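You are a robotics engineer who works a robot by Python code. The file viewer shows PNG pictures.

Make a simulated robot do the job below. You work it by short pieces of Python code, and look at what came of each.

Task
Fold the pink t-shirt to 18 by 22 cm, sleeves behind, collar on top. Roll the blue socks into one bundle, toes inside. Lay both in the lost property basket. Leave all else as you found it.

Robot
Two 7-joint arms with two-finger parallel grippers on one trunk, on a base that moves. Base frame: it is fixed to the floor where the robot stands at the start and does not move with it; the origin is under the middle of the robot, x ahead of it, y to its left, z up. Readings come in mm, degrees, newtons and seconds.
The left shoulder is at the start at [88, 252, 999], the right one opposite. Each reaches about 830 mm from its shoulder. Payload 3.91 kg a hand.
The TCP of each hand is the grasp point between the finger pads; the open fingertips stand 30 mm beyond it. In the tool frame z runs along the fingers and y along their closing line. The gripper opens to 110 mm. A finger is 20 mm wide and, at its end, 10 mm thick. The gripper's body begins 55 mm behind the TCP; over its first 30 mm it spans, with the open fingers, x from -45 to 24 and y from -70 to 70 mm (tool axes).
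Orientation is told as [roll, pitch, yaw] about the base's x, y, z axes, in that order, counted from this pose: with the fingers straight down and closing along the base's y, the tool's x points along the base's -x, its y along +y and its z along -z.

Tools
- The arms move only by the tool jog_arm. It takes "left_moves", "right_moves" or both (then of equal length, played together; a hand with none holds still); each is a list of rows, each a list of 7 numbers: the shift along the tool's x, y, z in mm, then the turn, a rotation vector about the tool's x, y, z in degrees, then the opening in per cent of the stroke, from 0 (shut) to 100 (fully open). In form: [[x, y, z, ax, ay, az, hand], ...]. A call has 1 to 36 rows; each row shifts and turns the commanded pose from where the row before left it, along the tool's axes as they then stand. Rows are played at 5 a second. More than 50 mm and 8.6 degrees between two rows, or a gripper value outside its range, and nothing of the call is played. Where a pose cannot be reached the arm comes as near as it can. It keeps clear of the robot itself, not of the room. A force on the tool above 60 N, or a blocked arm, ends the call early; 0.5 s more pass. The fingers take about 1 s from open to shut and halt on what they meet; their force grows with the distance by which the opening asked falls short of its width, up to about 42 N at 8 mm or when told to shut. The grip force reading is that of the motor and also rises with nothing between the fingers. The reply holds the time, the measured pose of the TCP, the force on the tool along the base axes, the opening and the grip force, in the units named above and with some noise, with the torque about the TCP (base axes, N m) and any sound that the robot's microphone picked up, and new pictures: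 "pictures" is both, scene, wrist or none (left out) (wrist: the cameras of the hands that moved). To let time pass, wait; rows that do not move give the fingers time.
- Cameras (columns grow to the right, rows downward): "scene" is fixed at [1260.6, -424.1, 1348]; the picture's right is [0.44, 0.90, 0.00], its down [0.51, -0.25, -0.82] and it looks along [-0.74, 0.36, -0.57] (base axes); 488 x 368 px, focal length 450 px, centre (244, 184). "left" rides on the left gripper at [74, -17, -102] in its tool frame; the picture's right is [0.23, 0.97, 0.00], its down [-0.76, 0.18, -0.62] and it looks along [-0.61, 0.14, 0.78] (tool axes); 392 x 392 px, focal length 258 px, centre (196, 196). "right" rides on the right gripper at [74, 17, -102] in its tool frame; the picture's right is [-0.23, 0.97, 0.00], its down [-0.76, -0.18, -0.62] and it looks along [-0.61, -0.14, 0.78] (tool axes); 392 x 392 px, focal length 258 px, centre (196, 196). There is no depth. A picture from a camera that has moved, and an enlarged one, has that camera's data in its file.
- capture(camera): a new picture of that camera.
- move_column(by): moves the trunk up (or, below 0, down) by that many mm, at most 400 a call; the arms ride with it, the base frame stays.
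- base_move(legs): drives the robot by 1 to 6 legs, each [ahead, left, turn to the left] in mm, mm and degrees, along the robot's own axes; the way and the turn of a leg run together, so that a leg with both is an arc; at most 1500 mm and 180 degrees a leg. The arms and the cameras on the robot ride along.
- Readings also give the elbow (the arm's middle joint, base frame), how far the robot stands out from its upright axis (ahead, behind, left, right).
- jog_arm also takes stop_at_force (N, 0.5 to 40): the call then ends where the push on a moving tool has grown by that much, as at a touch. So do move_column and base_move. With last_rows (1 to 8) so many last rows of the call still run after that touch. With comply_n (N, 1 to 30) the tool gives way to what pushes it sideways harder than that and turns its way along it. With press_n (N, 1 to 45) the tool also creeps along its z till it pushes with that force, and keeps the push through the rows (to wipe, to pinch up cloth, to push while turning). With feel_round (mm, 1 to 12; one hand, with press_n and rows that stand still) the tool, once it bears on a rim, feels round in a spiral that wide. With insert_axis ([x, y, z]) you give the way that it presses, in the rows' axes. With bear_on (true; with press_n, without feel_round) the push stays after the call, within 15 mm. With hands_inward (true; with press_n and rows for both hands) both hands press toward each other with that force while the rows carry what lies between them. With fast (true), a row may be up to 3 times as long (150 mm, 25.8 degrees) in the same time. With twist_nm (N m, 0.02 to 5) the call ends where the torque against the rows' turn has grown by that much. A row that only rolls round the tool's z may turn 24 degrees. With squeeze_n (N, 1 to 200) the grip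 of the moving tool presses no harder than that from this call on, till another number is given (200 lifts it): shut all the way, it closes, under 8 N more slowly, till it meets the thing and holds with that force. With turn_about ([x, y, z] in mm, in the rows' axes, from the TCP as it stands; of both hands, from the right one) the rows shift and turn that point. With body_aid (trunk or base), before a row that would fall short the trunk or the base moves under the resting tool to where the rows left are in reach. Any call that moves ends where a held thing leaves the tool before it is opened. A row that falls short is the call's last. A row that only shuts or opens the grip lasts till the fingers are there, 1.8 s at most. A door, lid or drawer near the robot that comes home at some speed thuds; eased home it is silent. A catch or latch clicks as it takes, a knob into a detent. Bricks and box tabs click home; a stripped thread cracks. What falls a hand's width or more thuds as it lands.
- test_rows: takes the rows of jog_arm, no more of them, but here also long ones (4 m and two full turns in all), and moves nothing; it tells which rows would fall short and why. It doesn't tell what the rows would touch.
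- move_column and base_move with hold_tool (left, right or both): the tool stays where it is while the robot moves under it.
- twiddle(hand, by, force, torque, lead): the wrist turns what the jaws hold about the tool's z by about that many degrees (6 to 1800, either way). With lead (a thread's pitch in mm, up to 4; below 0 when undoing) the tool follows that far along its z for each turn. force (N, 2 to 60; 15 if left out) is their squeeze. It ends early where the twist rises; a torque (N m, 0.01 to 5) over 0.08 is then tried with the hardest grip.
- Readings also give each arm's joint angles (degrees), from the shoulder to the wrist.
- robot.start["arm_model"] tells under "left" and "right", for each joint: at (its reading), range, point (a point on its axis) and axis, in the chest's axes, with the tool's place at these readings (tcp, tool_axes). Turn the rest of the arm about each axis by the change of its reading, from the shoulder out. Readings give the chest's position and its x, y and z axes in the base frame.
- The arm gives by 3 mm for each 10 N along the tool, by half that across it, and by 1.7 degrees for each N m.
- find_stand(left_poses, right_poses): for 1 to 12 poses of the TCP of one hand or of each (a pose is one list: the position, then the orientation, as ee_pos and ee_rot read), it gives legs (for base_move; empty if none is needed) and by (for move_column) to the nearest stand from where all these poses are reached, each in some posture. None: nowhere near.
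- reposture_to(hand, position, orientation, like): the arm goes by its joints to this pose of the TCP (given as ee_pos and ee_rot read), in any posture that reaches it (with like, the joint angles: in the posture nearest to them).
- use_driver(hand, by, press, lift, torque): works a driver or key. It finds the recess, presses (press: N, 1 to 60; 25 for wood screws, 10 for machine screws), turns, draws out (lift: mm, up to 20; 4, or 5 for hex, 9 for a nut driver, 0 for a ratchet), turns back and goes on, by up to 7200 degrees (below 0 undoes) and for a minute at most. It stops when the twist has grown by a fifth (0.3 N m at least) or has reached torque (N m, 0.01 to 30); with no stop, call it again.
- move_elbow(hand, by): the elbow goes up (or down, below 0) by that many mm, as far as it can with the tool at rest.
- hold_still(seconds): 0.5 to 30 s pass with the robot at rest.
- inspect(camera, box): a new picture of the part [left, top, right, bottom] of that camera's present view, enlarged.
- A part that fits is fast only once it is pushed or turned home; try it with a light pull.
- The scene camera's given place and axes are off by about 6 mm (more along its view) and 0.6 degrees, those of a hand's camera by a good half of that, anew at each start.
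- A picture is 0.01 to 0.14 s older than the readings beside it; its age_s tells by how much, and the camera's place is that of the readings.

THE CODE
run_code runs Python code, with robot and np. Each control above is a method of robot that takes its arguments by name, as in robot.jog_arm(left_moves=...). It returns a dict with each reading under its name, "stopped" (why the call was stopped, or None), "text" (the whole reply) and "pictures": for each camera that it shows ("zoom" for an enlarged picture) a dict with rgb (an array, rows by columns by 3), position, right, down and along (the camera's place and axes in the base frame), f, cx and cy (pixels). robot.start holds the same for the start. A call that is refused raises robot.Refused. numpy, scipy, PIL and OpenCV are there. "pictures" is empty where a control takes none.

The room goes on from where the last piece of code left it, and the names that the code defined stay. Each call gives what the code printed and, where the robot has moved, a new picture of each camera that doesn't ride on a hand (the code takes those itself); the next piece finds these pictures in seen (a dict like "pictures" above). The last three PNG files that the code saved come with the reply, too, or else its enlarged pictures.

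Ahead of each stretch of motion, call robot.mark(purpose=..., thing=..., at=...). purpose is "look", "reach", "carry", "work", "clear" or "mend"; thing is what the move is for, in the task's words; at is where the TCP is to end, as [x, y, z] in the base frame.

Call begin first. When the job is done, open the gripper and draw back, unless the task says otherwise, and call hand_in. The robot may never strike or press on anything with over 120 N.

Request:
begin()

```text
The code runs in /workdir/runs/start0.
time: 0.0
left_ee_pos: [478.2, 273.0, 940.0]
left_ee_rot: [-0.1, 0.3, 0.0]
left_wrist_force: [0.0, 0.0, 0.0]
left_ft_torque: [0.0, 0.0, 0.0]
left_width: 110.0
left_grip_force: 0.1
left_joint angles: [150.3, 55.2, -97.6, 110.8, 107.8, -96.9, 55.7]
left_elbow: [284.0, 507.9, 1085.0]
right_ee_pos: [421.4, -195.5, 1018.2]
right_ee_rot: [-0.2, 0.3, 0.0]
right_wrist_force: [0.0, 0.0, 0.0]
right_ft_torque: [0.0, 0.0, 0.0]
right_width: 110.0
right_grip_force: 0.0
right_joint angles: [155.2, 45.7, -86.9, 114.3, 119.5, -103.1, 72.5]
right_elbow: [307.9, -468.9, 1125.9]
trunk travel left (down, up): [-259.0, 256.0]
robot x, y, heading: [-2.4, -1.5, -0.1]
stands out: [530.0, 320.0, 580.0, 540.0]
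chest position: [71.8, -0.1, 1011.1]
chest axes: [[0.8114, 0.0, -0.5844], [0.0, 1.0, 0.0], [0.5844, 0.0, 0.8114]]
at 0 s; pictures: scene
```

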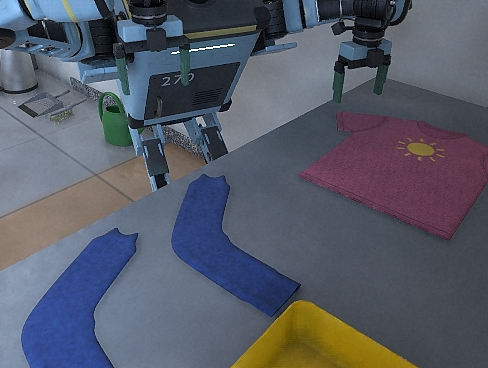

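```python
import numpy as np, json
from PIL import Image
print(robot.start.keys())
print(robot.start['arm_model'])
def save(p,name,s=2):
    im=Image.fromarray(p['rgb']); im=im.resize((im.width*s,im.height*s),Image.LANCZOS); im.save(name)
P={}
for c in ['scene','left','right']:
    r=robot.capture(camera=c)
    P[c]=r['pictures'][c]
    print(c,{k:v for k,v in P[c].items() if k!='rgb'})
    save(P[c],c+'0.png',2)
```

```text
dict_keys(['stopped', 'text', 'time', 'left_ee_pos', 'left_ee_rot', 'left_wrist_force', 'left_ft_torque', 'left_width', 'left_grip_force', 'left_joint angles', 'left_elbow', 'right_ee_pos', 'right_ee_rot', 'right_wrist_force', 'right_ft_torque', 'right_width', 'right_grip_force', 'right_joint angles', 'right_elbow', 'trunk travel left (down, up)', 'robot x, y, heading', 'stands out', 'chest position', 'chest axes', 'pictures', 'arm_model'])
{'left': {'at': [150.27, 55.25, -97.62, 110.83, 107.76, -96.87, 55.7], 'range': [[-66.0, 170.0], [-23.0, 147.0], [-147.0, 147.0], [2.0, 144.0], [-164.0, 164.0], [-115.0, 115.0], [-172.0, 172.0]], 'point': [[20.0, 182.0, 0.0], [20.0, 252.0, 0.0], [48.2, 334.0, 49.4], [129.7, 508.5, 184.0], [180.9, 444.9, 246.3], [261.2, 273.5, 334.8], [293.2, 273.4, 290.0]], 'axis': [[0.0, -1.0, 0.0], [-0.8684, 0.0, 0.4959], [-0.2827, -0.8216, -0.495], [0.8067, 0.0756, -0.5861], [-0.3845, 0.8203, -0.4235], [-0.6734, -0.563, -0.4791], [-0.5808, 0.0021, 0.814]], 'slides': [False, False, False, False, False, False, False], 'tcp': [371.6, 273.1, 180.1], 'tool_axes': [[-0.814, 0.0007, -0.5808], [0.0018, 1.0, -0.0013], [0.5808, -0.0021, -0.814]]}, 'right': {'at': [155.18, 45.71, -86.87, 114.25, 119.47, -103.14, 72.52], 'range': [[-66.0, 170.0], [-23.0, 147.0], [-147.0, 147.0], [2.0, 144.0], [-164.0, 164.0], [-115.0, 115.0], [-172.0, 172.0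]], 'point': [[20.0, -182.0, 0.0], [20.0, -252.0, 0.0], [49.3, -323.5, 63.3], [125.1, -469.3, 231.1], [146.8, -388.9, 291.3], [169.3, -194.7, 364.9], [201.2, -194.9, 320.1]], 'axis': [[0.0, -1.0, 0.0], [0.9076, 0.0, -0.4197], [0.2931, -0.7158, 0.6338], [-0.9227, -0.0382, 0.3836], [0.1079, 0.9297, 0.3521], [0.7762, -0.3001, 0.5545], [0.5804, -0.0035, -0.8143]], 'slides': [False, False, False, False, False, False, False], 'tcp': [279.6, -195.4, 210.1], 'tool_axes': [[-0.8143, -0.0002, -0.5804], [0.0019, 1.0, -0.003], [0.5804, -0.0035, -0.8143]]}}
scene {'position': array([1260.6, -424.1, 1348. ]), 'right': array([0.4418, 0.8971, 0.    ]), 'down': array([ 0.5104, -0.2514, -0.8224]), 'along': array([-0.7378,  0.3634, -0.5689]), 'f': 449.5, 'cx': 244.0, 'cy': 184.0, 'age_s': 0.02}
left {'position': array([ 404.9,  257. , 1043.2]), 'right': array([-2.274e-01,  9.738e-01, -4.000e-04]), 'down': array([0.7638, 0.1787, 0.6203]), 'along': array([ 0.6041,  0.1407, -0.7844]), 'f': 258.5, 'cx': 196.0, 'cy': 196.0, 'age_s': 0.047}
right {'position': array([ 347.8, -177.2, 1120.2]), 'right': array([ 0.2261,  0.9741, -0.0037]), 'down': array([ 0.7644, -0.1751,  0.6206]), 'along': array([ 0.6039, -0.1431, -0.7841]), 'f': 258.5, 'cx': 196.0, 'cy': 196.0, 'age_s': 0.038}
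at 0 s; pictures: scene0.png, left0.png, right0.png
```

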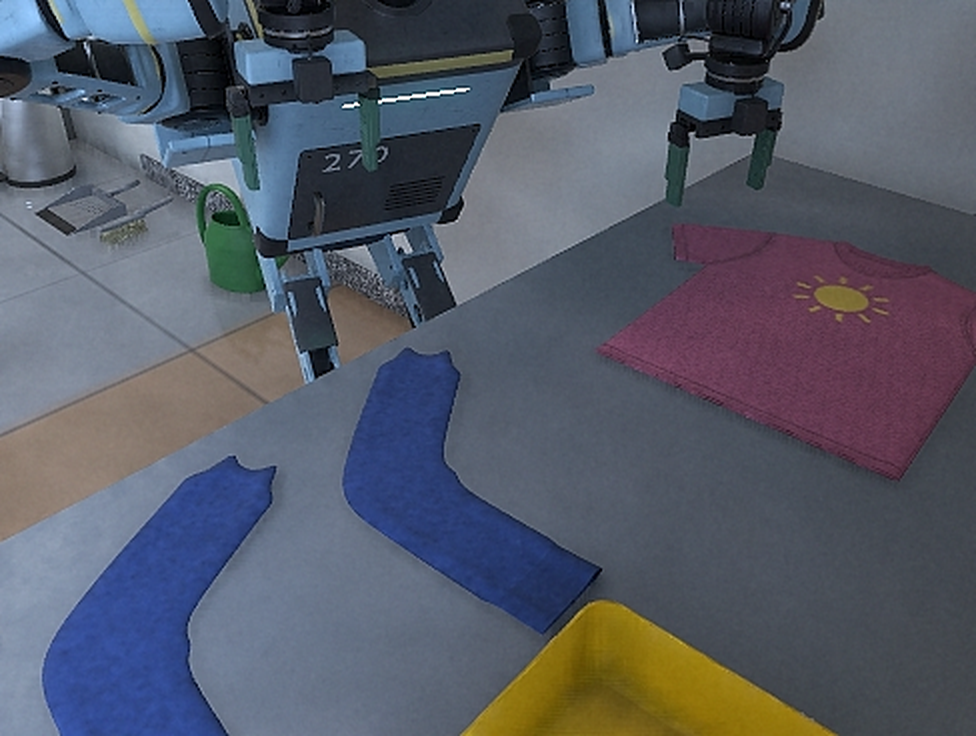

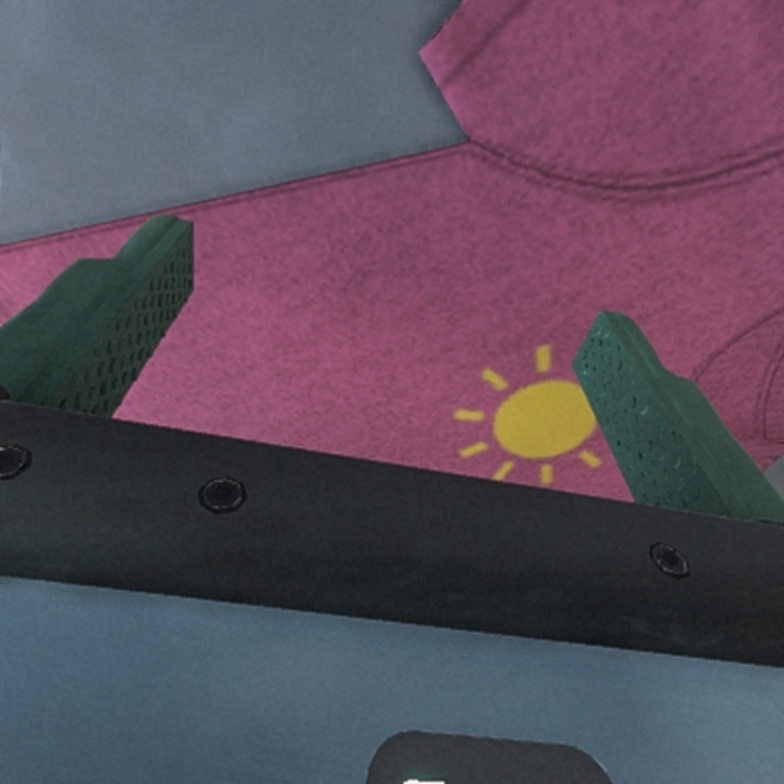

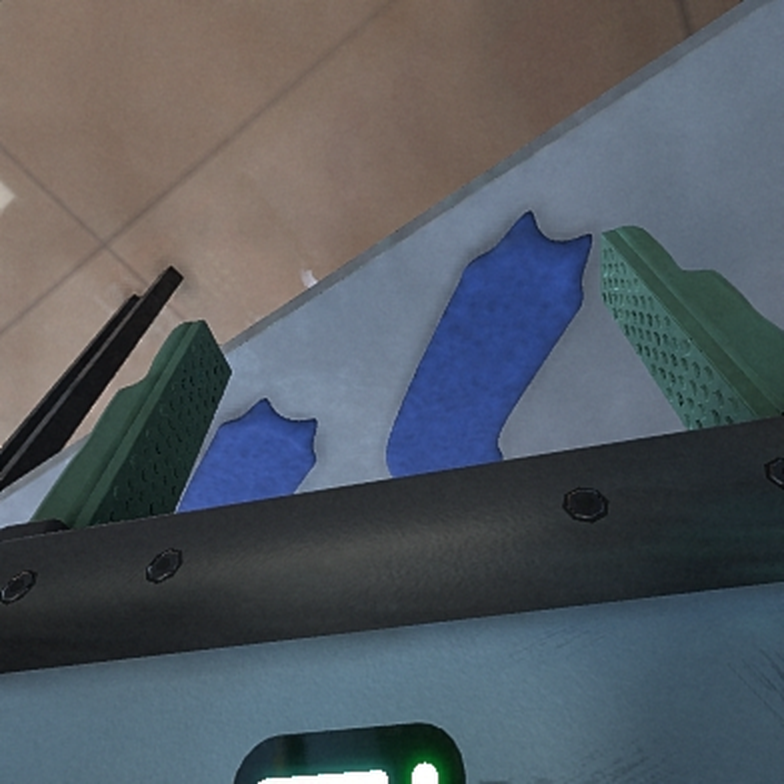

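```python
def ray(p,u,v):
    d=p['along']+p['right']*(u-p['cx'])/p['f']+p['down']*(v-p['cy'])/p['f']
    return np.array(p['position'],float),d/np.linalg.norm(d)
def tri(*obs):
    A=np.zeros((3,3));b=np.zeros(3);rs=[]
    for p,u,v in obs:
        o,d=ray(p,u,v);M=np.eye(3)-np.outer(d,d);A+=M;b+=M@o;rs.append((o,M))
    x=np.linalg.solve(A,b)
    return x.round(1),[round(float(np.linalg.norm(M@(x-o))),1) for o,M in rs]
def onz(p,u,v,z):
    o,d=ray(p,u,v);return o+d*(z-o[2])/d[2]
def proj(p,X):
    X=np.asarray(X,float)-p['position'];z=X@p['along']
    return np.stack([p['cx']+p['f']*(X@p['right'])/z,p['cy']+p['f']*(X@p['down'])/z],-1)
S,L,R=P['scene'],P['left'],P['right']
print(tri((S,204,174),(R,265,105.5)))
print(tri((S,224.5,175.5),(R,295.5,117.5)))
print(tri((S,116.5,228),(R,132.5,199.5)))
print(tri((S,137.5,233),(R,158,210)))
print(tri((S,420.5,149.5),(L,274,209)))
print(tri((S,353.5,132),(L,234,71)))
print(tri((S,337.5,130),(L,210,26)))
for i,b in enumerate([[280,90,488,246],[0,160,244,368],[140,160,420,368]]):
    r=robot.inspect(camera='scene',box=b)
    z=r['pictures']['zoom'];print(z['rgb'].shape,{k:v for k,v in z.items() if k!='rgb'})
    Image.fromarray(z['rgb']).save(f'z{i}.png')
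```

```text
(array([ 472.9, -127.5,  798.8]), [7.5, 7.5])
(array([497.3, -89.8, 798.6]), [6.5, 6.5])
(array([ 578.4, -345.4,  799.1]), [8.4, 8.4])
(array([ 608.6, -312.9,  798.9]), [8.9, 8.9])
(array([591.8, 398.1, 790.3]), [7.2, 7.2])
(array([449.6, 299.8, 790.1]), [3.9, 3.9])
(array([421.4, 269.8, 788.9]), [4.2, 4.2])
(368, 488, 3) {'position': array([1260.6, -424.1, 1348. ]), 'right': array([0.4418, 0.8971, 0.    ]), 'down': array([ 0.5104, -0.2514, -0.8224]), 'along': array([-0.7378,  0.3634, -0.5689]), 'f': 1054.6, 'cx': -84.5, 'cy': 221.5, 'age_s': 0.02}
(368, 488, 3) {'position': array([1260.6, -424.1, 1348. ]), 'right': array([0.4418, 0.8971, 0.    ]), 'down': array([ 0.5104, -0.2514, -0.8224]), 'along': array([-0.7378,  0.3634, -0.5689]), 'f': 795.3, 'cx': 431.7, 'cy': 42.5, 'age_s': 0.02}
(368, 488, 3) {'position': array([1260.6, -424.1, 1348. ]), 'right': array([0.4418, 0.8971, 0.    ]), 'down': array([ 0.5104, -0.2514, -0.8224]), 'along': array([-0.7378,  0.3634, -0.5689]), 'f': 783.4, 'cx': 181.3, 'cy': 47.3, 'age_s': 0.02}
at 0 s; pictures: z0.png, z1.png, z2.png
```

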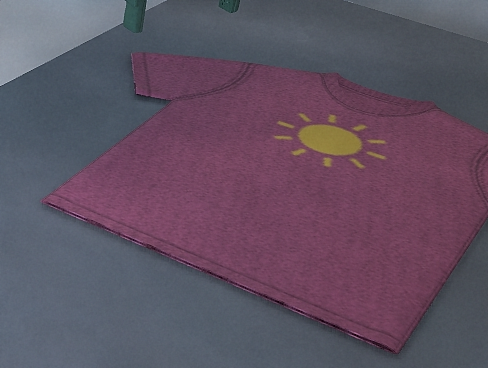

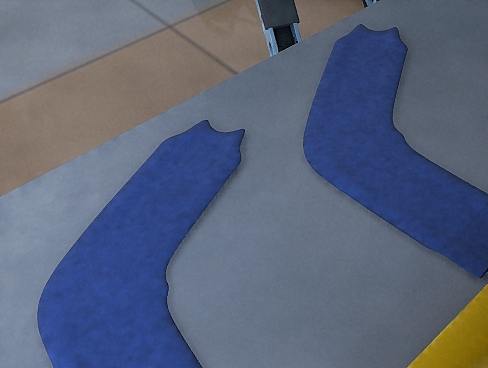

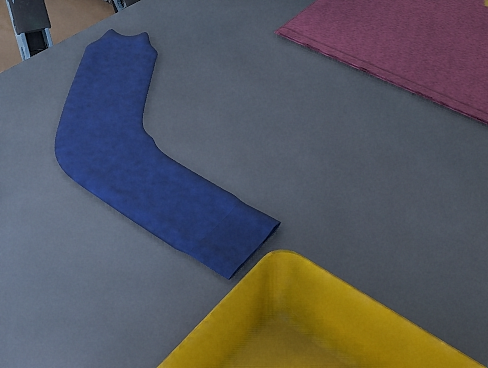

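```python
import cv2
def topdown(p,z=790,xr=(250,1150),yr=(-650,750),s=0.8,grid=True,name=None):
    # image up = +x, image left=+y
    W=int((yr[1]-yr[0])*s);H=int((xr[1]-xr[0])*s)
    yy=yr[1]-(np.arange(W)+.5)/s; xx=xr[1]-(np.arange(H)+.5)/s
    Y,X=np.meshgrid(yy,xx)
    pts=np.stack([X,Y,np.full_like(X,z)],-1)
    uv=proj(p,pts).astype(np.float32)
    dep=(pts-p['position'])@p['along']
    uv[dep<=0]=-100
    im=cv2.remap(np.ascontiguousarray(p['rgb']),uv[...,0]-.5,uv[...,1]-.5,cv2.INTER_CUBIC)
    if grid:
        st=100 if s<1.5 else 50
        ov=im.copy()
        for x in range(int(np.ceil(xr[0]/st)*st),int(xr[1]),st):
            r=int((xr[1]-x)*s);cv2.line(ov,(0,r),(W,r),(255,255,255),1);cv2.putText(im,str(x),(2,r-2),0,0.4,(255,255,0),1);cv2.putText(ov,str(x),(2,r-2),0,0.4,(255,255,0),1)
        for y in range(int(np.ceil(yr[0]/st)*st),int(yr[1]),st):
            c=int((yr[1]-y)*s);cv2.line(ov,(c,0),(c,H),(255,255,255),1);cv2.putText(im,str(y),(c+2,12),0,0.4,(255,255,0),1);cv2.putText(ov,str(y),(c+2,12),0,0.4,(255,255,0),1)
        im=cv2.addWeighted(im,0.7,ov,0.3,0)
    if name: Image.fromarray(im).save(name)
    return im
topdown(S,name='t0.png');topdown(L,name='t1.png');topdown(R,name='t2.png')
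```

```text
at 0 s; pictures: t0.png, t1.png, t2.png
```

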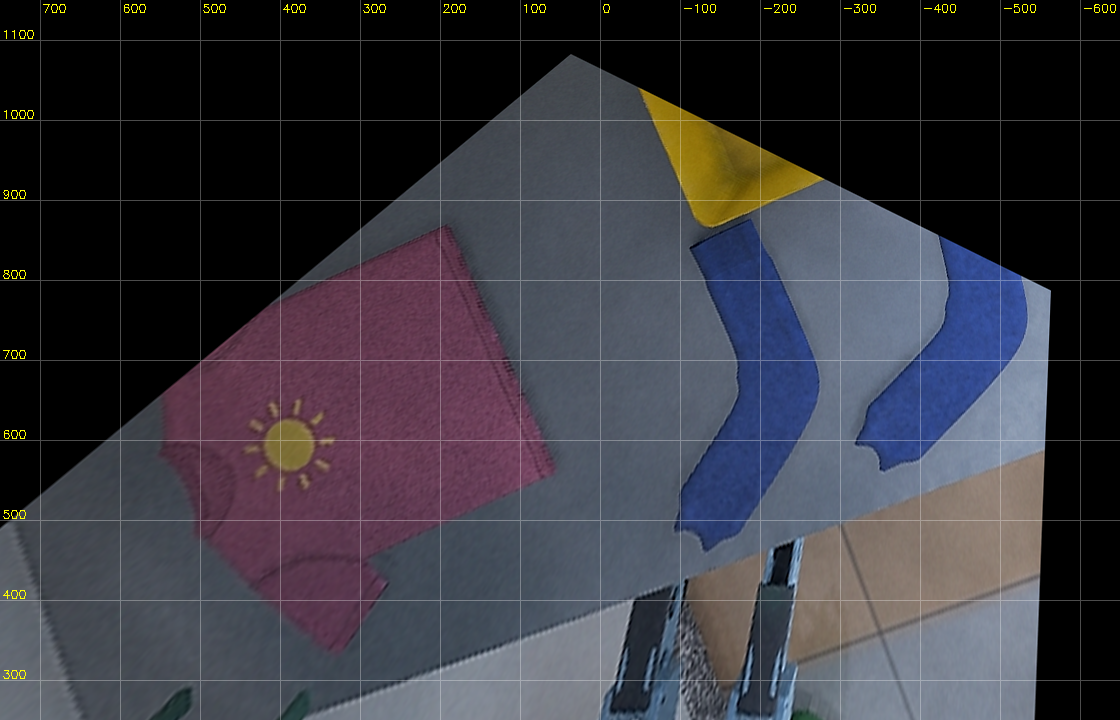

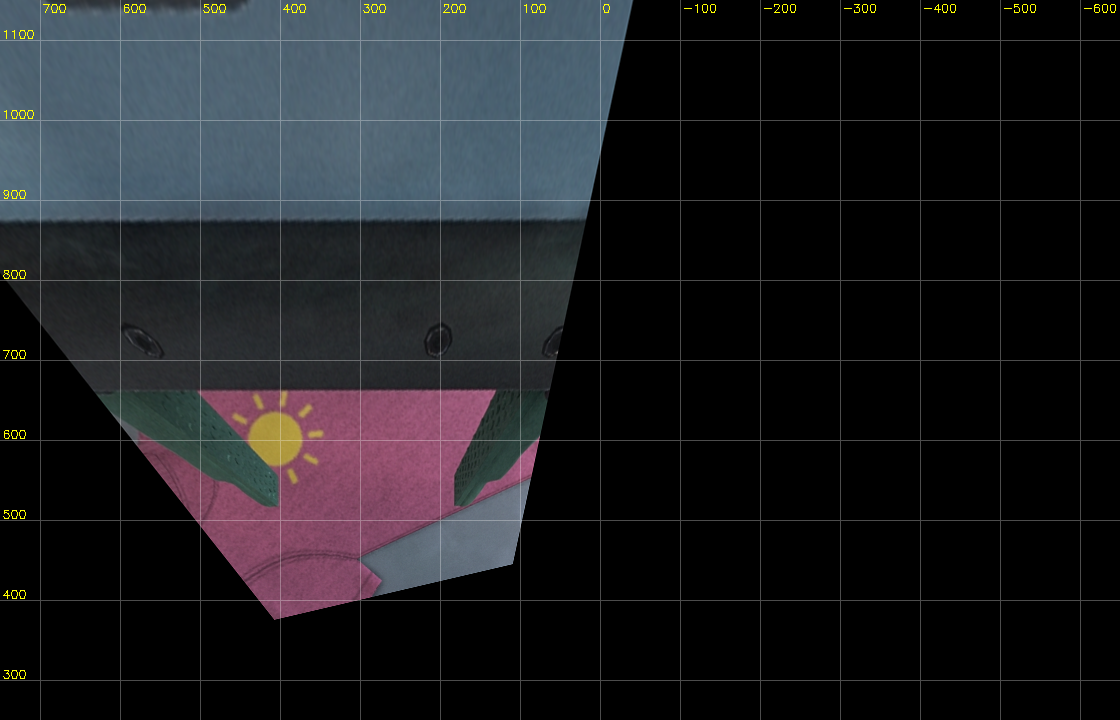

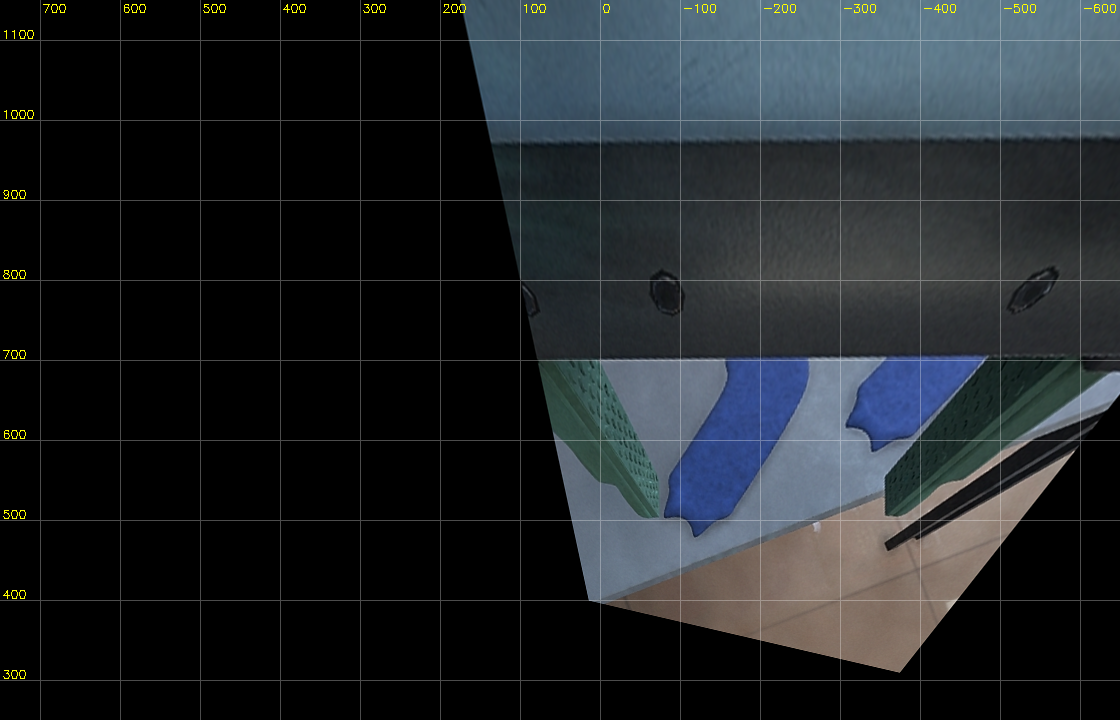

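```python
from scipy.spatial.transform import Rotation as Rot, Slerp
for i,b in enumerate([[0,40,130,138],[140,90,290,203],[340,0,488,112]]):
    r=robot.inspect(camera='scene',box=b)
    z=r['pictures']['zoom'];P['z%d'%i]=z
    save(z,f'z{i}.png',2)
for u,v in [(205,166),(165,140),(75,88),(100,103)]:
    print('floor',onz(S,u,v,0).round())
for u,v in [(387,78),(488,109),(0,270),(228,153)]:
    print('table',onz(S,u,v,790).round())
```

```text
floor [-743.  319.    0.]
floor [-1128.   212.     0.]
floor [-2211.  -151.     0.]
floor [-1852.   -35.     0.]
table [193. 630. 790.]
table [507. 729. 790.]
table [ 584. -556.  790.]
table [401. -44. 790.]
at 0 s; pictures: z0.png, z1.png, z2.png
```

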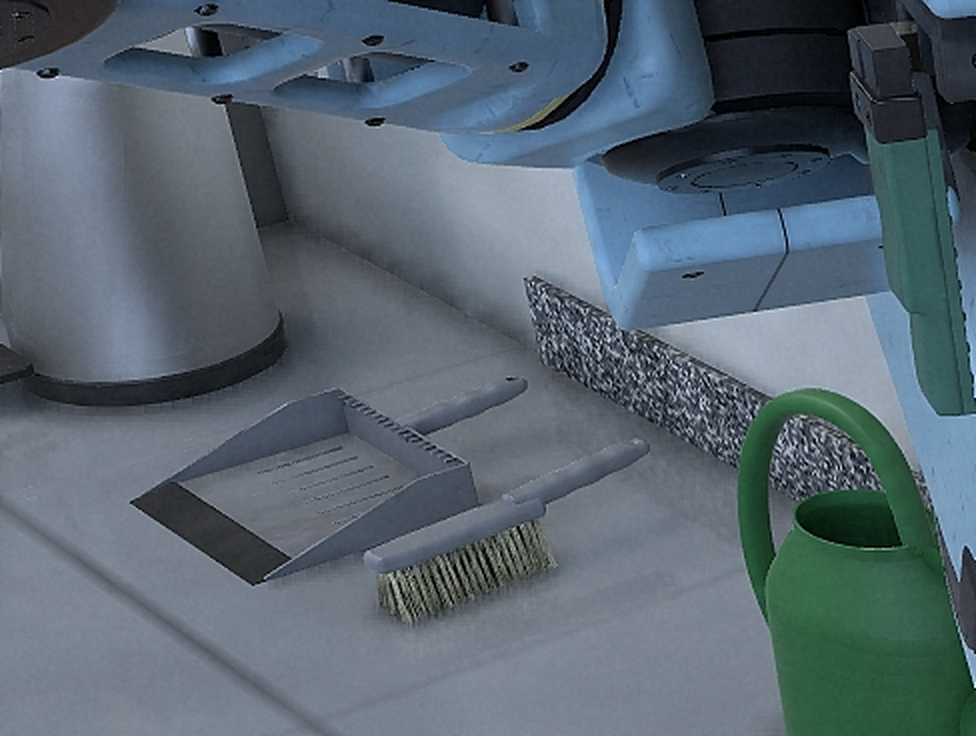

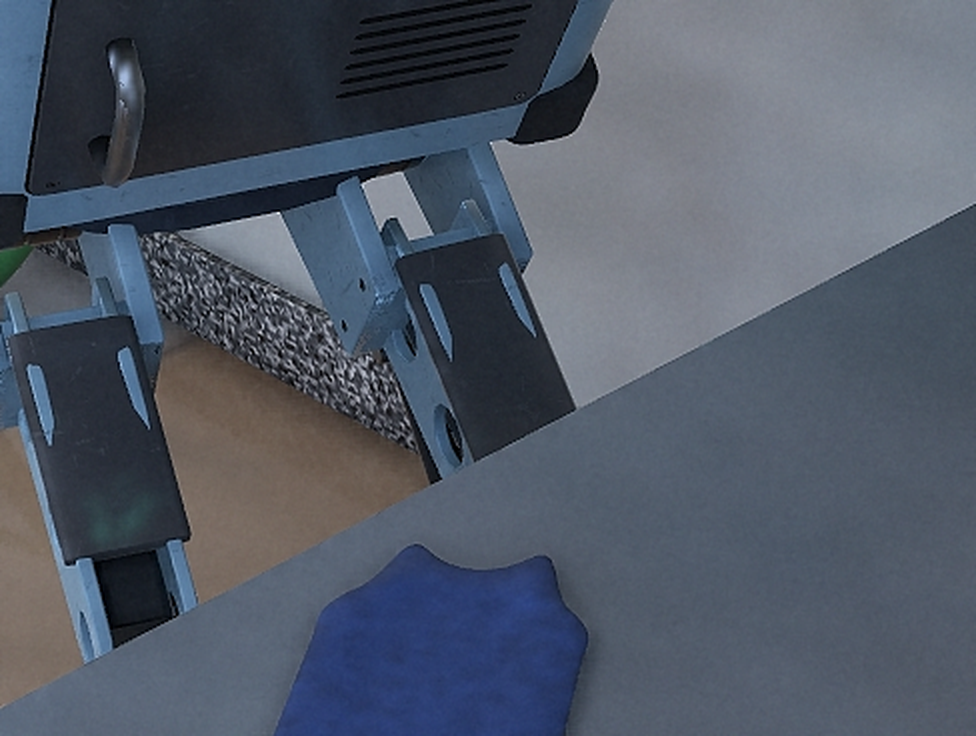

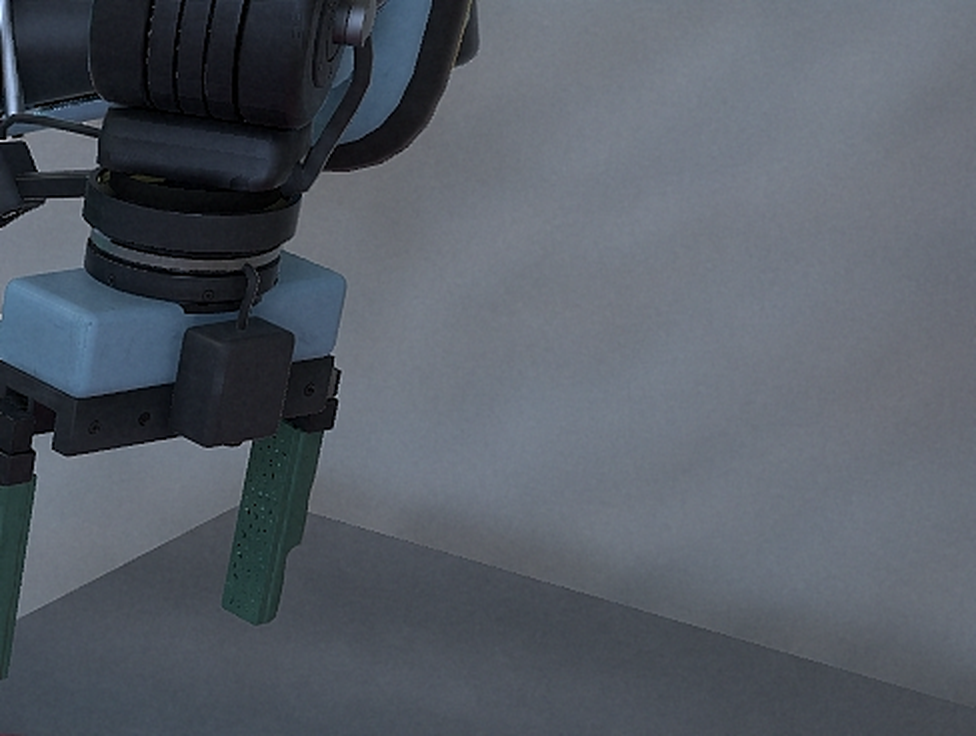

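```python
TH=np.radians(18.0)
A_=np.array([np.cos(TH),np.sin(TH),0]);B_=np.array([-np.sin(TH),np.cos(TH),0]);Z_=np.array([0,0,1.])
def ab(p): p=np.asarray(p,float);return np.stack([p@A_,p@B_,p@Z_],-1)
def W(a,b,z): return a*A_+b*B_+z*Z_
for k,u,v in [('z1',160,318),('z1',415,452),('z0',545,362),('z0',738,468),('z0',290,220)]:
    print('wall',ab(onz(P[k],u/2,v/2,0)).round())
for u,v in [(387,78),(488,109),(0,270),(228,153)]:
    print('table',ab(onz(S,u,v,790)).round())
R0=np.diag([-1.,1,-1])
def rpy2R(r): return Rot.from_euler('xyz',r,degrees=True).as_matrix()@R0
def R2rpy(M): return Rot.from_matrix(M@R0).as_euler('xyz',degrees=True)
def rot(ax,deg): ax=np.asarray(ax,float);return Rot.from_rotvec(ax/np.linalg.norm(ax)*np.radians(deg)).as_matrix()
AM=robot.start['arm_model']
def fk(h,q,st):
    m=AM[h];M=np.eye(3);t=np.zeros(3);pts=[]
    for i in range(7):
        p=np.array(m['point'][i]);Ri=rot(m['axis'][i],q[i]-m['at'][i])
        pts.append(M@p+t)
        t=t+M@(p-Ri@p);M=M@Ri
    C=np.array(st['chest axes']).T;c=np.array(st['chest position'])
    return C@(M@np.array(m['tcp'])+t)+c, C@M@np.array(m['tool_axes']).T, np.array(pts)@C.T+c
st=robot.start
for h in ['left','right']:
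    p,M,pts=fk(h,st[h+'_joint angles'],st);print(p.round(),R2rpy(M).round(1));print(pts.round())
# table-frame top-down
def tdab(p,z=790,ar=(330,1050),br=(-800,550),s=0.8,grid=True,name=None,gain=1.0):
    Wd=int((br[1]-br[0])*s);H=int((ar[1]-ar[0])*s)
    bb=br[1]-(np.arange(Wd)+.5)/s; aa=ar[1]-(np.arange(H)+.5)/s
    Bb,Aa=np.meshgrid(bb,aa)
    pts=Aa[...,None]*A_+Bb[...,None]*B_+z*Z_
    uv=proj(p,pts).astype(np.float32)
    uv[((pts-p['position'])@p['along'])<=0]=-100
    im=cv2.remap(np.ascontiguousarray(p['rgb']),uv[...,0]-.5,uv[...,1]-.5,cv2.INTER_CUBIC)
    im=np.clip(im*float(gain),0,255).astype(np.uint8)
    if grid:
        st_=100 if s<1.4 else 50
        ov=im.copy()
        for x in range(int(np.ceil(ar[0]/st_)*st_),int(ar[1]),st_):
            r=int((ar[1]-x)*s);cv2.line(ov,(0,r),(Wd,r),(255,255,255),1)
            for q in (im,ov):cv2.putText(q,str(x),(2,r-2),0,0.4,(255,255,0),1)
        for y in range(int(np.ceil(br[0]/st_)*st_),int(br[1]),st_):
            c=int((br[1]-y)*s);cv2.line(ov,(c,0),(c,H),(255,255,255),1)
            for q in (im,ov):cv2.putText(q,str(y),(c+2,12),0,0.4,(255,255,0),1)
        im=cv2.addWeighted(im,0.75,ov,0.25,0)
    if name: Image.fromarray(im).save(name)
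    return im
def zoom(box,cam='scene'): return robot.inspect(camera=cam,box=[int(x) for x in box])['pictures']['zoom']
Zs=zoom([280,90,488,246])
tdab(Zs,z=793,ar=(380,950),br=(-180,400),s=1.6,name='t0.png',gain=1.5)
tdab(S,name='t1.png',gain=1.3)
tdab(L,z=793,ar=(380,950),br=(-180,400),s=1.6,name='t2.png',gain=1.2)
```

```text
wall [-1021.   557.     0.]
wall [-667.  574.    0.]
wall [-2159.   525.     0.]
wall [-1791.   536.     0.]
wall [-2732.   512.     0.]
table [378. 539. 790.]
table [707. 537. 790.]
table [ 384. -709.  790.]
table [ 368. -166.  790.]
[479. 273. 940.] [-0.1  0.3 -0.1]
[[  88.  182.  999.]
 [  88.  252.  999.]
 [ 140.  334. 1023.]
 [ 285.  508. 1085.]
 [ 363.  445. 1106.]
 [ 479.  273. 1130.]
 [ 479.  273. 1075.]]
[ 421. -195. 1018.] [-0.2  0.3  0.1]
[[  88. -182.  999.]
 [  88. -252.  999.]
 [ 149. -324. 1034.]
 [ 308. -469. 1126.]
 [ 361. -389. 1162.]
 [ 422. -195. 1208.]
 [ 422. -195. 1153.]]
at 0 s; pictures: t0.png, t1.png, t2.png
```

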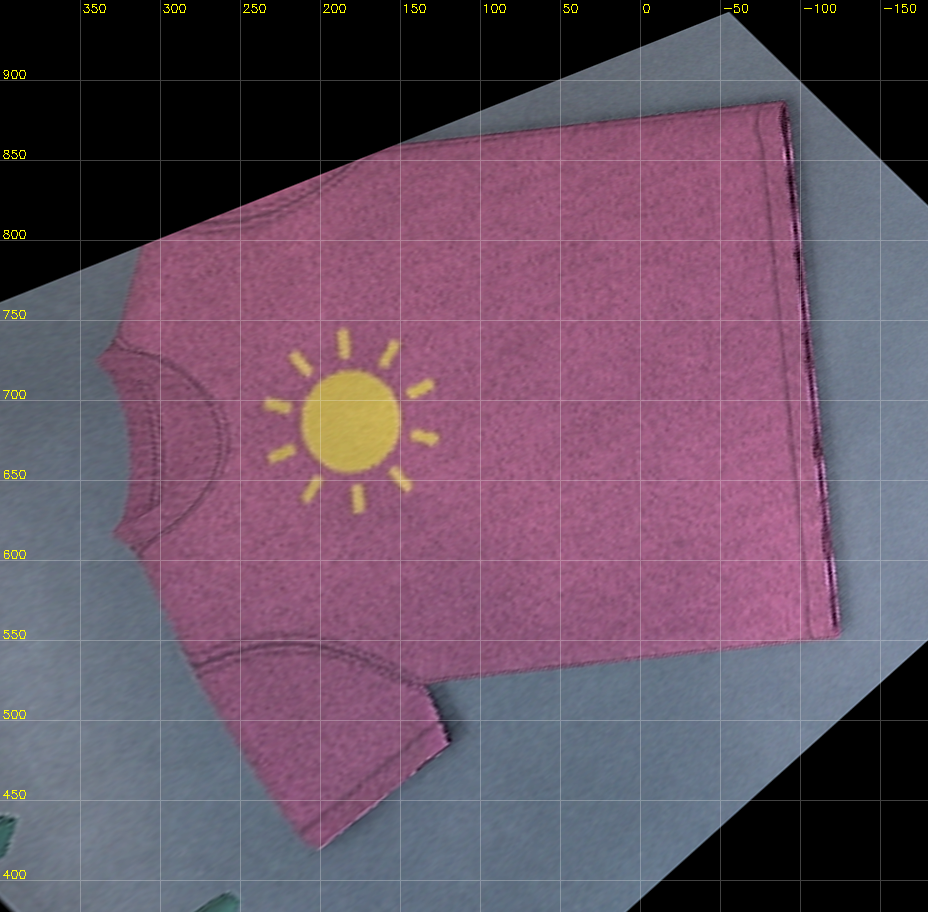

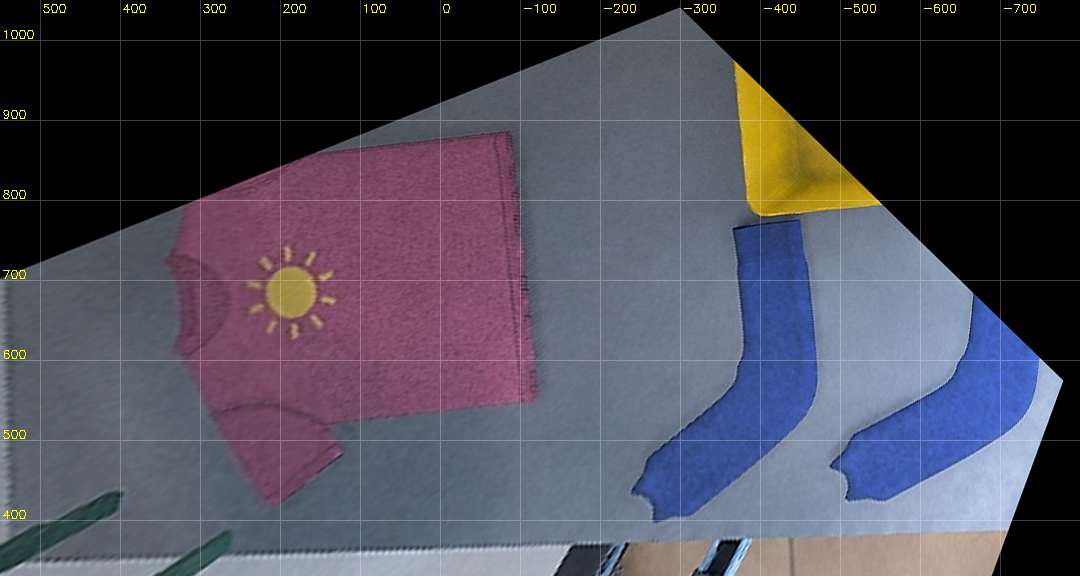

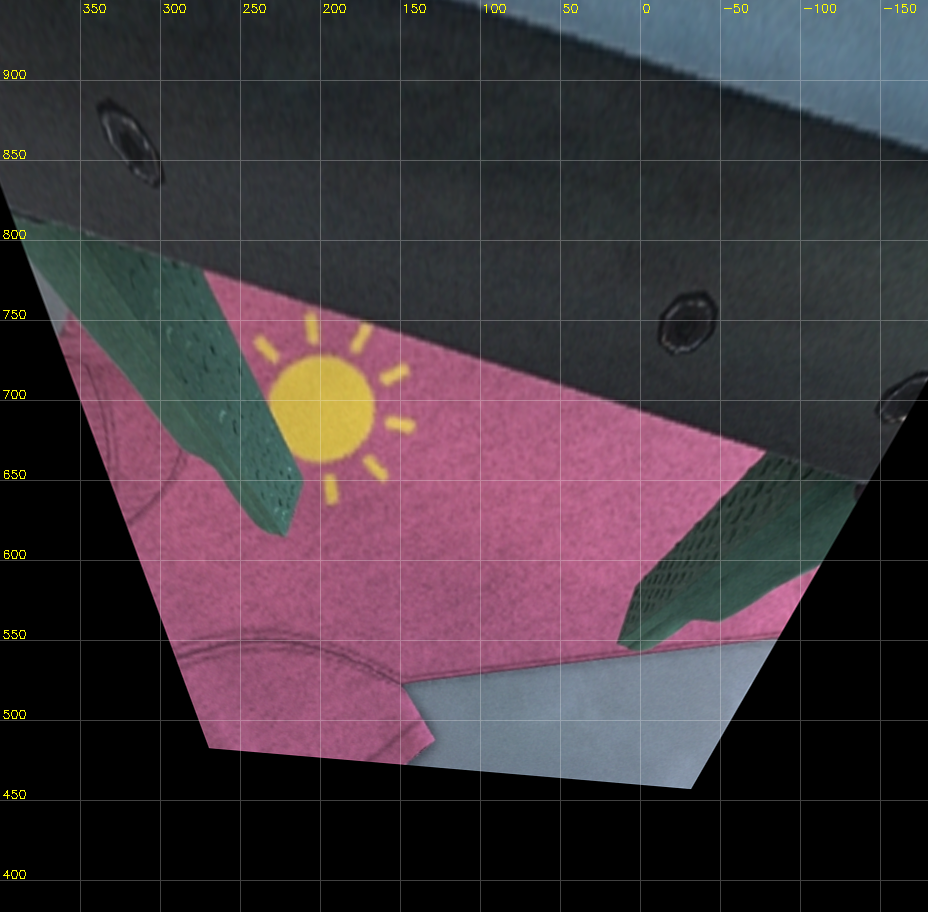

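```python
from PIL import ImageDraw
def tips(st,h):
    p=np.array(st[h+'_ee_pos']);M=rpy2R(st[h+'_ee_rot']);w=st[h+'_width']
    out=[]
    for sg in (-1,1):
        out.append([p+M@np.array([x,sg*(w/2+y),30]) for x,y in [(-10,0),(10,0),(10,10),(-10,10)]])
    return np.array(out)
def draw(p,polys,name,s=2,gain=1.4):
    im=Image.fromarray(np.clip(p['rgb']*float(gain),0,255).astype(np.uint8));im=im.resize((im.width*s,im.height*s),Image.LANCZOS);d=ImageDraw.Draw(im)
    for pl in polys:
        uv=proj(p,pl)*s
        d.line([tuple(x) for x in uv]+[tuple(uv[0])],fill=(255,0,0))
    im.save(name)
ZL=zoom([318,55,400,117]);ZR=zoom([110,45,200,113])
draw(ZL,tips(st,'left'),'z0.png');draw(ZR,tips(st,'right'),'z1.png')
for Z,h in((ZL,'left'),(ZR,'right')):print((proj(Z,tips(st,h).mean(1))*2).round())
```

```text
[[261. 525.]
 [738. 420.]]
[[244. 542.]
 [864. 431.]]
at 0 s; pictures: z0.png, z1.png
```

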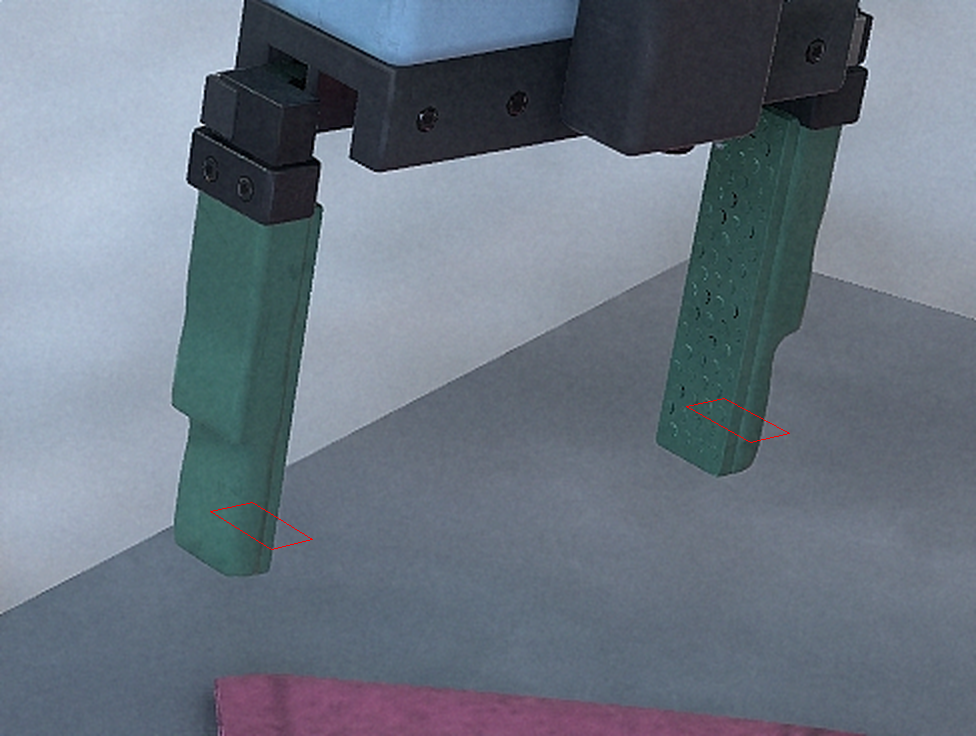

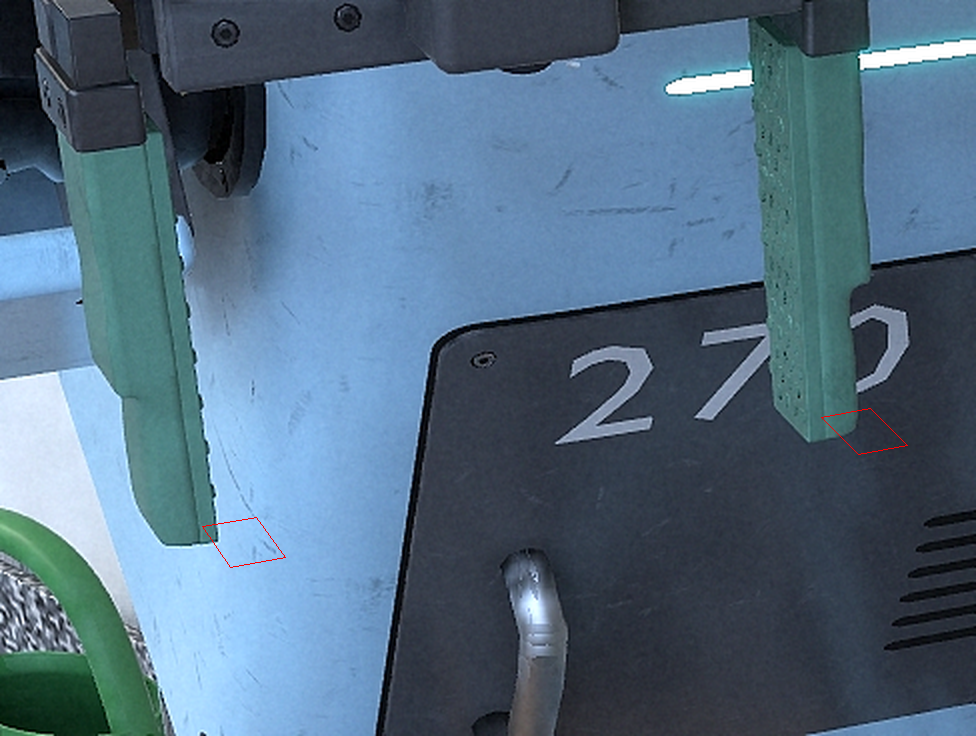

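```python
from scipy.optimize import least_squares
def corr(p,c):
    # c: dpos in camera axes(3), rotvec deg in camera axes(3)
    M=np.array([p['right'],p['down'],p['along']],float).T
    M2=M@Rot.from_rotvec(np.radians(c[3:6])).as_matrix()
    q=dict(p);q['position']=np.array(p['position'])+M@c[:3];q['right'],q['down'],q['along']=M2.T
    return q
def tp(st,h,x,y,z=30): return np.array(st[h+'_ee_pos'])+rpy2R(st[h+'_ee_rot'])@np.array([x,y,z])
KN=[(ZL,270/2,572/2,tp(st,'left',-10,-55)),(ZL,719/2,476/2,tp(st,'left',-10,55)),(ZR,218/2,540/2,tp(st,'right',-10,-55)),(ZR,810/2,442/2,tp(st,'right',-10,55))]
def td2uv(p,col,row,z=793,ar=950,br=400,s=1.6): return proj(p,W(ar-row/s,br-col/s,z))
# pairs: (cam name,pic,uv) lists + dz above the table
PAIRS=[]
for (c0,r0),(c1,r1) in [((351,421),(321,408)),((428,683),(402,683)),((451,742),(435,740)),((343,343),(312,328)),((359,499),(331,489)),((425,438),(401,425))]:
    PAIRS.append(([('scene',Zs,td2uv(Zs,c0,r0)),('left',L,td2uv(L,c1,r1))],4))
for s_,r_ in [((204,174),(265,105.5)),((224.5,175.5),(295.5,117.5)),((116.5,228),(132.5,199.5)),((137.5,233),(158,210))]:
    PAIRS.append(([('scene',S,np.array(s_)),('right',R,np.array(r_))],5))
ZT_meas=None
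def BA():
    def res(x):
        C={'scene':x[:6],'left':x[6:12],'right':x[12:18]};zt=x[18];r=[]
        r+=list(x[:6]/[6,6,10,.6,.6,.6]);r+=list(x[6:12]/[4,4,5,.4,.4,.4]);r+=list(x[12:18]/[4,4,5,.4,.4,.4])
        if ZT_meas is not None:r.append((zt-ZT_meas)/1.0)
        for p,u,v,X in KN:
            o,d=ray(corr(p,C['scene']),u,v);e=X-o;r+=list((e-d*(e@d))/2.5)
        for obs,dz in PAIRS:
            a=[onz(corr(p,C[n]),uv[0],uv[1],zt+dz) for n,p,uv in obs]
            r+=list((a[0]-a[1])[:2]/2.5)
        return np.array(r)
    s=least_squares(res,np.r_[np.zeros(18),790.])
    print(s.x.round(2),'\n',s.fun[18:].round(1))
    return {'scene':s.x[:6],'left':s.x[6:12],'right':s.x[12:18]},s.x[18]
CC,ZT=BA()
def cs(p,n='scene'): return corr(p,CC[n])
tdab(cs(Zs),z=ZT+4,ar=(380,950),br=(-180,400),s=1.6,name='t0.png',gain=1.5)
tdab(cs(S),z=ZT+3,name='t1.png',gain=1.3)
```

```text
[ 4.100e+00  2.510e+00  9.520e+00  3.400e-01  4.300e-01 -7.700e-01
  2.300e-01 -1.230e+00  5.230e+00  9.000e-02  0.000e+00 -7.000e-02
 -1.790e+00  3.700e-01  6.000e-01  2.000e-02 -1.600e-01  1.400e-01
  7.936e+02] 
 [ 0.   0.2  0.3 -0.2 -0.3 -0.1  0.2  0.4 -0.4  0.2 -0.2 -0.6 -0.3 -0.1
  1.2 -0.8 -0.1  0.8 -0.1  0.1 -0.3 -0.  -0.3  0.1  0.2 -0.3  0.3  0.4
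 -0.2  0.1 -0.3 -0.4]
at 0 s; pictures: t0.png, t1.png
```

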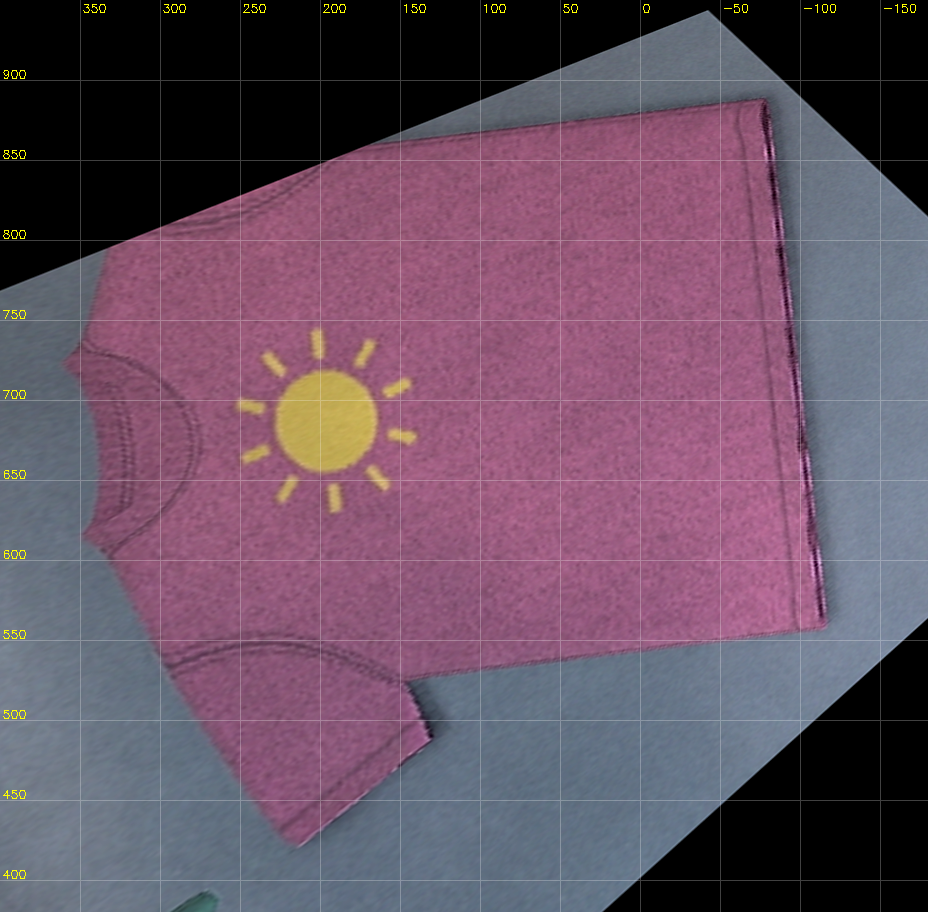

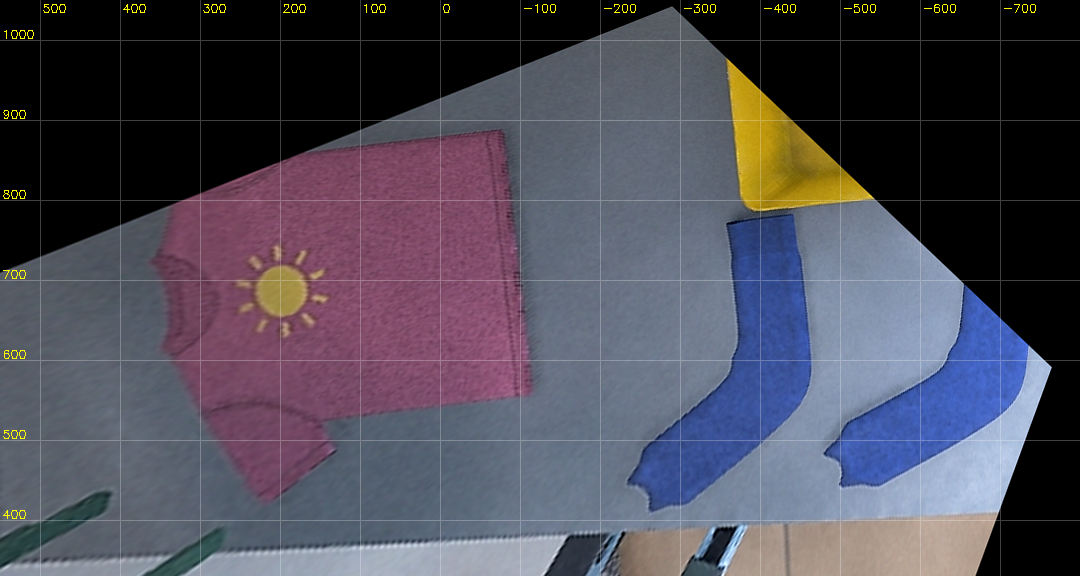

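```python
Sc=cs(S)
def ony(p,u,v,y=0):
    o,d=ray(p,u,v);return o+d*(y-o[1])/d[1]
C0=np.array(st['chest axes']).T;c0=np.array(st['chest position'])
for u,v in [(180,118),(190,92),(203,49),(210,36),(205,2)]:
    X=ony(Sc,u,v);print(X.round(),(C0.T@(X-c0)).round())
def stand(a,b,hd,st0=robot.start):
    Rz=rot([0,0,1],hd-st0['robot x, y, heading'][2]);o=np.array([*st0['robot x, y, heading'][:2],0])
    return {'chest position':W(a,b,0)+Rz@(np.array(st0['chest position'])-o),'chest axes':(Rz@np.array(st0['chest axes']).T).T}
def ik(h,p,M,stt,q0,wreg=0.02):
    lo,hi=np.array(AM[h]['range']).T;q0=np.clip(q0,lo+2.1,hi-2.1)
    def res(q):
        pp,MM,_=fk(h,q,stt)
        return np.r_[pp-p,Rot.from_matrix(MM@M.T).as_rotvec()*200,(q-q0)*wreg]
    s=least_squares(res,q0,bounds=(lo+2,hi-2))
    return s.x,np.linalg.norm(s.fun[:3]),np.degrees(np.linalg.norm(s.fun[3:6])/200),fk(h,s.x,stt)[2]
def ori(yaw_ab,tilt=0,tilt_dir=None):
    # yaw relative to table frame; tilt: fingers point toward table-direction tilt_dir (deg) by tilt
    M=rpy2R([0,0,18+yaw_ab])
    if tilt:
        d=rot([0,0,1],tilt_dir)@A_
        M=rot(np.cross(-Z_,d),tilt)@M
    return M
for (sa,sb,hd) in [(140,-60,25),(130,-50,28)]:
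  stt=stand(sa,sb,hd);print('stand',sa,sb,hd)
  for h,yw,seq in [('left',6.8-90,[(764,318,826,0),(780,280,1000,20),(790,250,1180,45),(630,230,1000,40),(480,215,830,30)]),('right',6.8+90,[(810,-71,826,0),(826,-109,1000,20),(836,-139,1180,45),(676,-159,1000,40),(526,-174,830,30)])]:
    q=np.array(st[h+'_joint angles'])
    for a,b,z,tl in seq:
        q,e,er,pts=ik(h,W(a,b,z),ori(yw,tl,6.8),stt,q)
        print(h,(a,b,z),q.round(),round(e,1),round(er,1),'elbow',ab(pts[3]).round(),'wrist',ab(pts[5]).round())
```

```text
[-56.   0. 673.] [  94.    0. -349.]
[ 59.   0. 810.] [ 108.    0. -171.]
[179.   0. 973.] [109.   0.  32.]
[ 229.    0. 1020.] [123.   0.  99.]
[ 203.    0. 1093.] [ 59.   0. 143.]
stand 140 -60 25
left (764, 318, 826) [ 133.   34. -100.   63.   98.  -87.  -62.] 0.0 0.0 elbow [ 467.  400. 1028.] wrist [ 764.  318. 1016.]
left (780, 280, 1000) [148.  35. -95.  73.  93. -87. -53.] 0.0 0.0 elbow [ 445.  402. 1104.] wrist [ 715.  272. 1179.]
left (790, 250, 1180) [161.  31. -91.  71.  84. -81. -50.] 0.0 0.0 elbow [ 425.  379. 1171.] wrist [ 657.  234. 1314.]
left (630, 230, 1000) [155.  55. -95. 126.  77. -83. -18.] 0.0 0.0 elbow [ 354.  479. 1103.] wrist [ 509.  216. 1146.]
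left (480, 215, 830) [ 145.   57. -108.  142.   76.  -80.   -4.] 43.9 11.5 elbow [ 359.  489. 1059.] wrist [ 464.  203. 1012.]
right (810, -71, 826) [131.  11. -98.  56.  98. -87. -46.] 0.0 0.0 elbow [ 594. -291. 1027.] wrist [ 810.  -71. 1016.]
right (826, -109, 1000) [147.  21. -94.  69.  93. -87. -42.] 0.0 0.0 elbow [ 570. -350. 1115.] wrist [ 761. -117. 1179.]
right (836, -139, 1180) [161.  24. -91.  69.  83. -82. -44.] 0.0 0.0 elbow [ 531. -374. 1181.] wrist [ 703. -155. 1314.]
right (676, -159, 1000) [156.  44. -95. 125.  77. -85.  -8.] 0.0 0.0 elbow [ 512. -478. 1126.] wrist [ 555. -173. 1146.]
right (526, -174, 830) [ 120.   39.  -83.  142.   69. -105.   11.] 34.2 8.9 elbow [ 559. -446.  976.] wrist [ 481. -149. 1006.]
stand 130 -50 28
left (764, 318, 826) [ 132.   25. -100.   54.   98.  -87.  -66.] 0.0 0.0 elbow [ 462.  383. 1026.] wrist [ 764.  318. 1016.]
left (780, 280, 1000) [147.  27. -95.  65.  94. -86. -56.] 0.0 0.0 elbow [ 439.  389. 1107.] wrist [ 715.  272. 1179.]
left (790, 250, 1180) [160.  24. -91.  63.  85. -79. -52.] 0.0 0.0 elbow [ 415.  367. 1176.] wrist [ 657.  234. 1314.]
left (630, 230, 1000) [154.  48. -95. 122.  77. -80. -18.] 0.0 0.0 elbow [ 348.  477. 1114.] wrist [ 509.  216. 1146.]
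left (480, 215, 830) [ 144.   51. -107.  142.   72.  -80.    0.] 31.0 7.9 elbow [ 354.  490. 1062.] wrist [ 440.  199. 1007.]
right (810, -71, 826) [131.  17. -98.  59.  98. -87. -45.] 0.0 0.0 elbow [ 596. -293. 1027.] wrist [ 810.  -71. 1016.]
right (826, -109, 1000) [147.  26. -95.  72.  92. -88. -42.] 0.0 0.0 elbow [ 570. -349. 1112.] wrist [ 761. -117. 1179.]
right (836, -139, 1180) [161.  29. -91.  71.  82. -83. -45.] 0.0 0.0 elbow [ 532. -372. 1176.] wrist [ 703. -155. 1314.]
right (676, -159, 1000) [156.  50. -95. 126.  77. -86. -10.] 0.0 0.0 elbow [ 508. -477. 1115.] wrist [ 555. -173. 1146.]
right (526, -174, 830) [ 117.   45.  -78.  142.   70. -106.    7.] 39.9 10.5 elbow [ 551. -446.  964.] wrist [ 493. -147. 1009.]
at 0 s; pictures: none, as the robot has not moved
```

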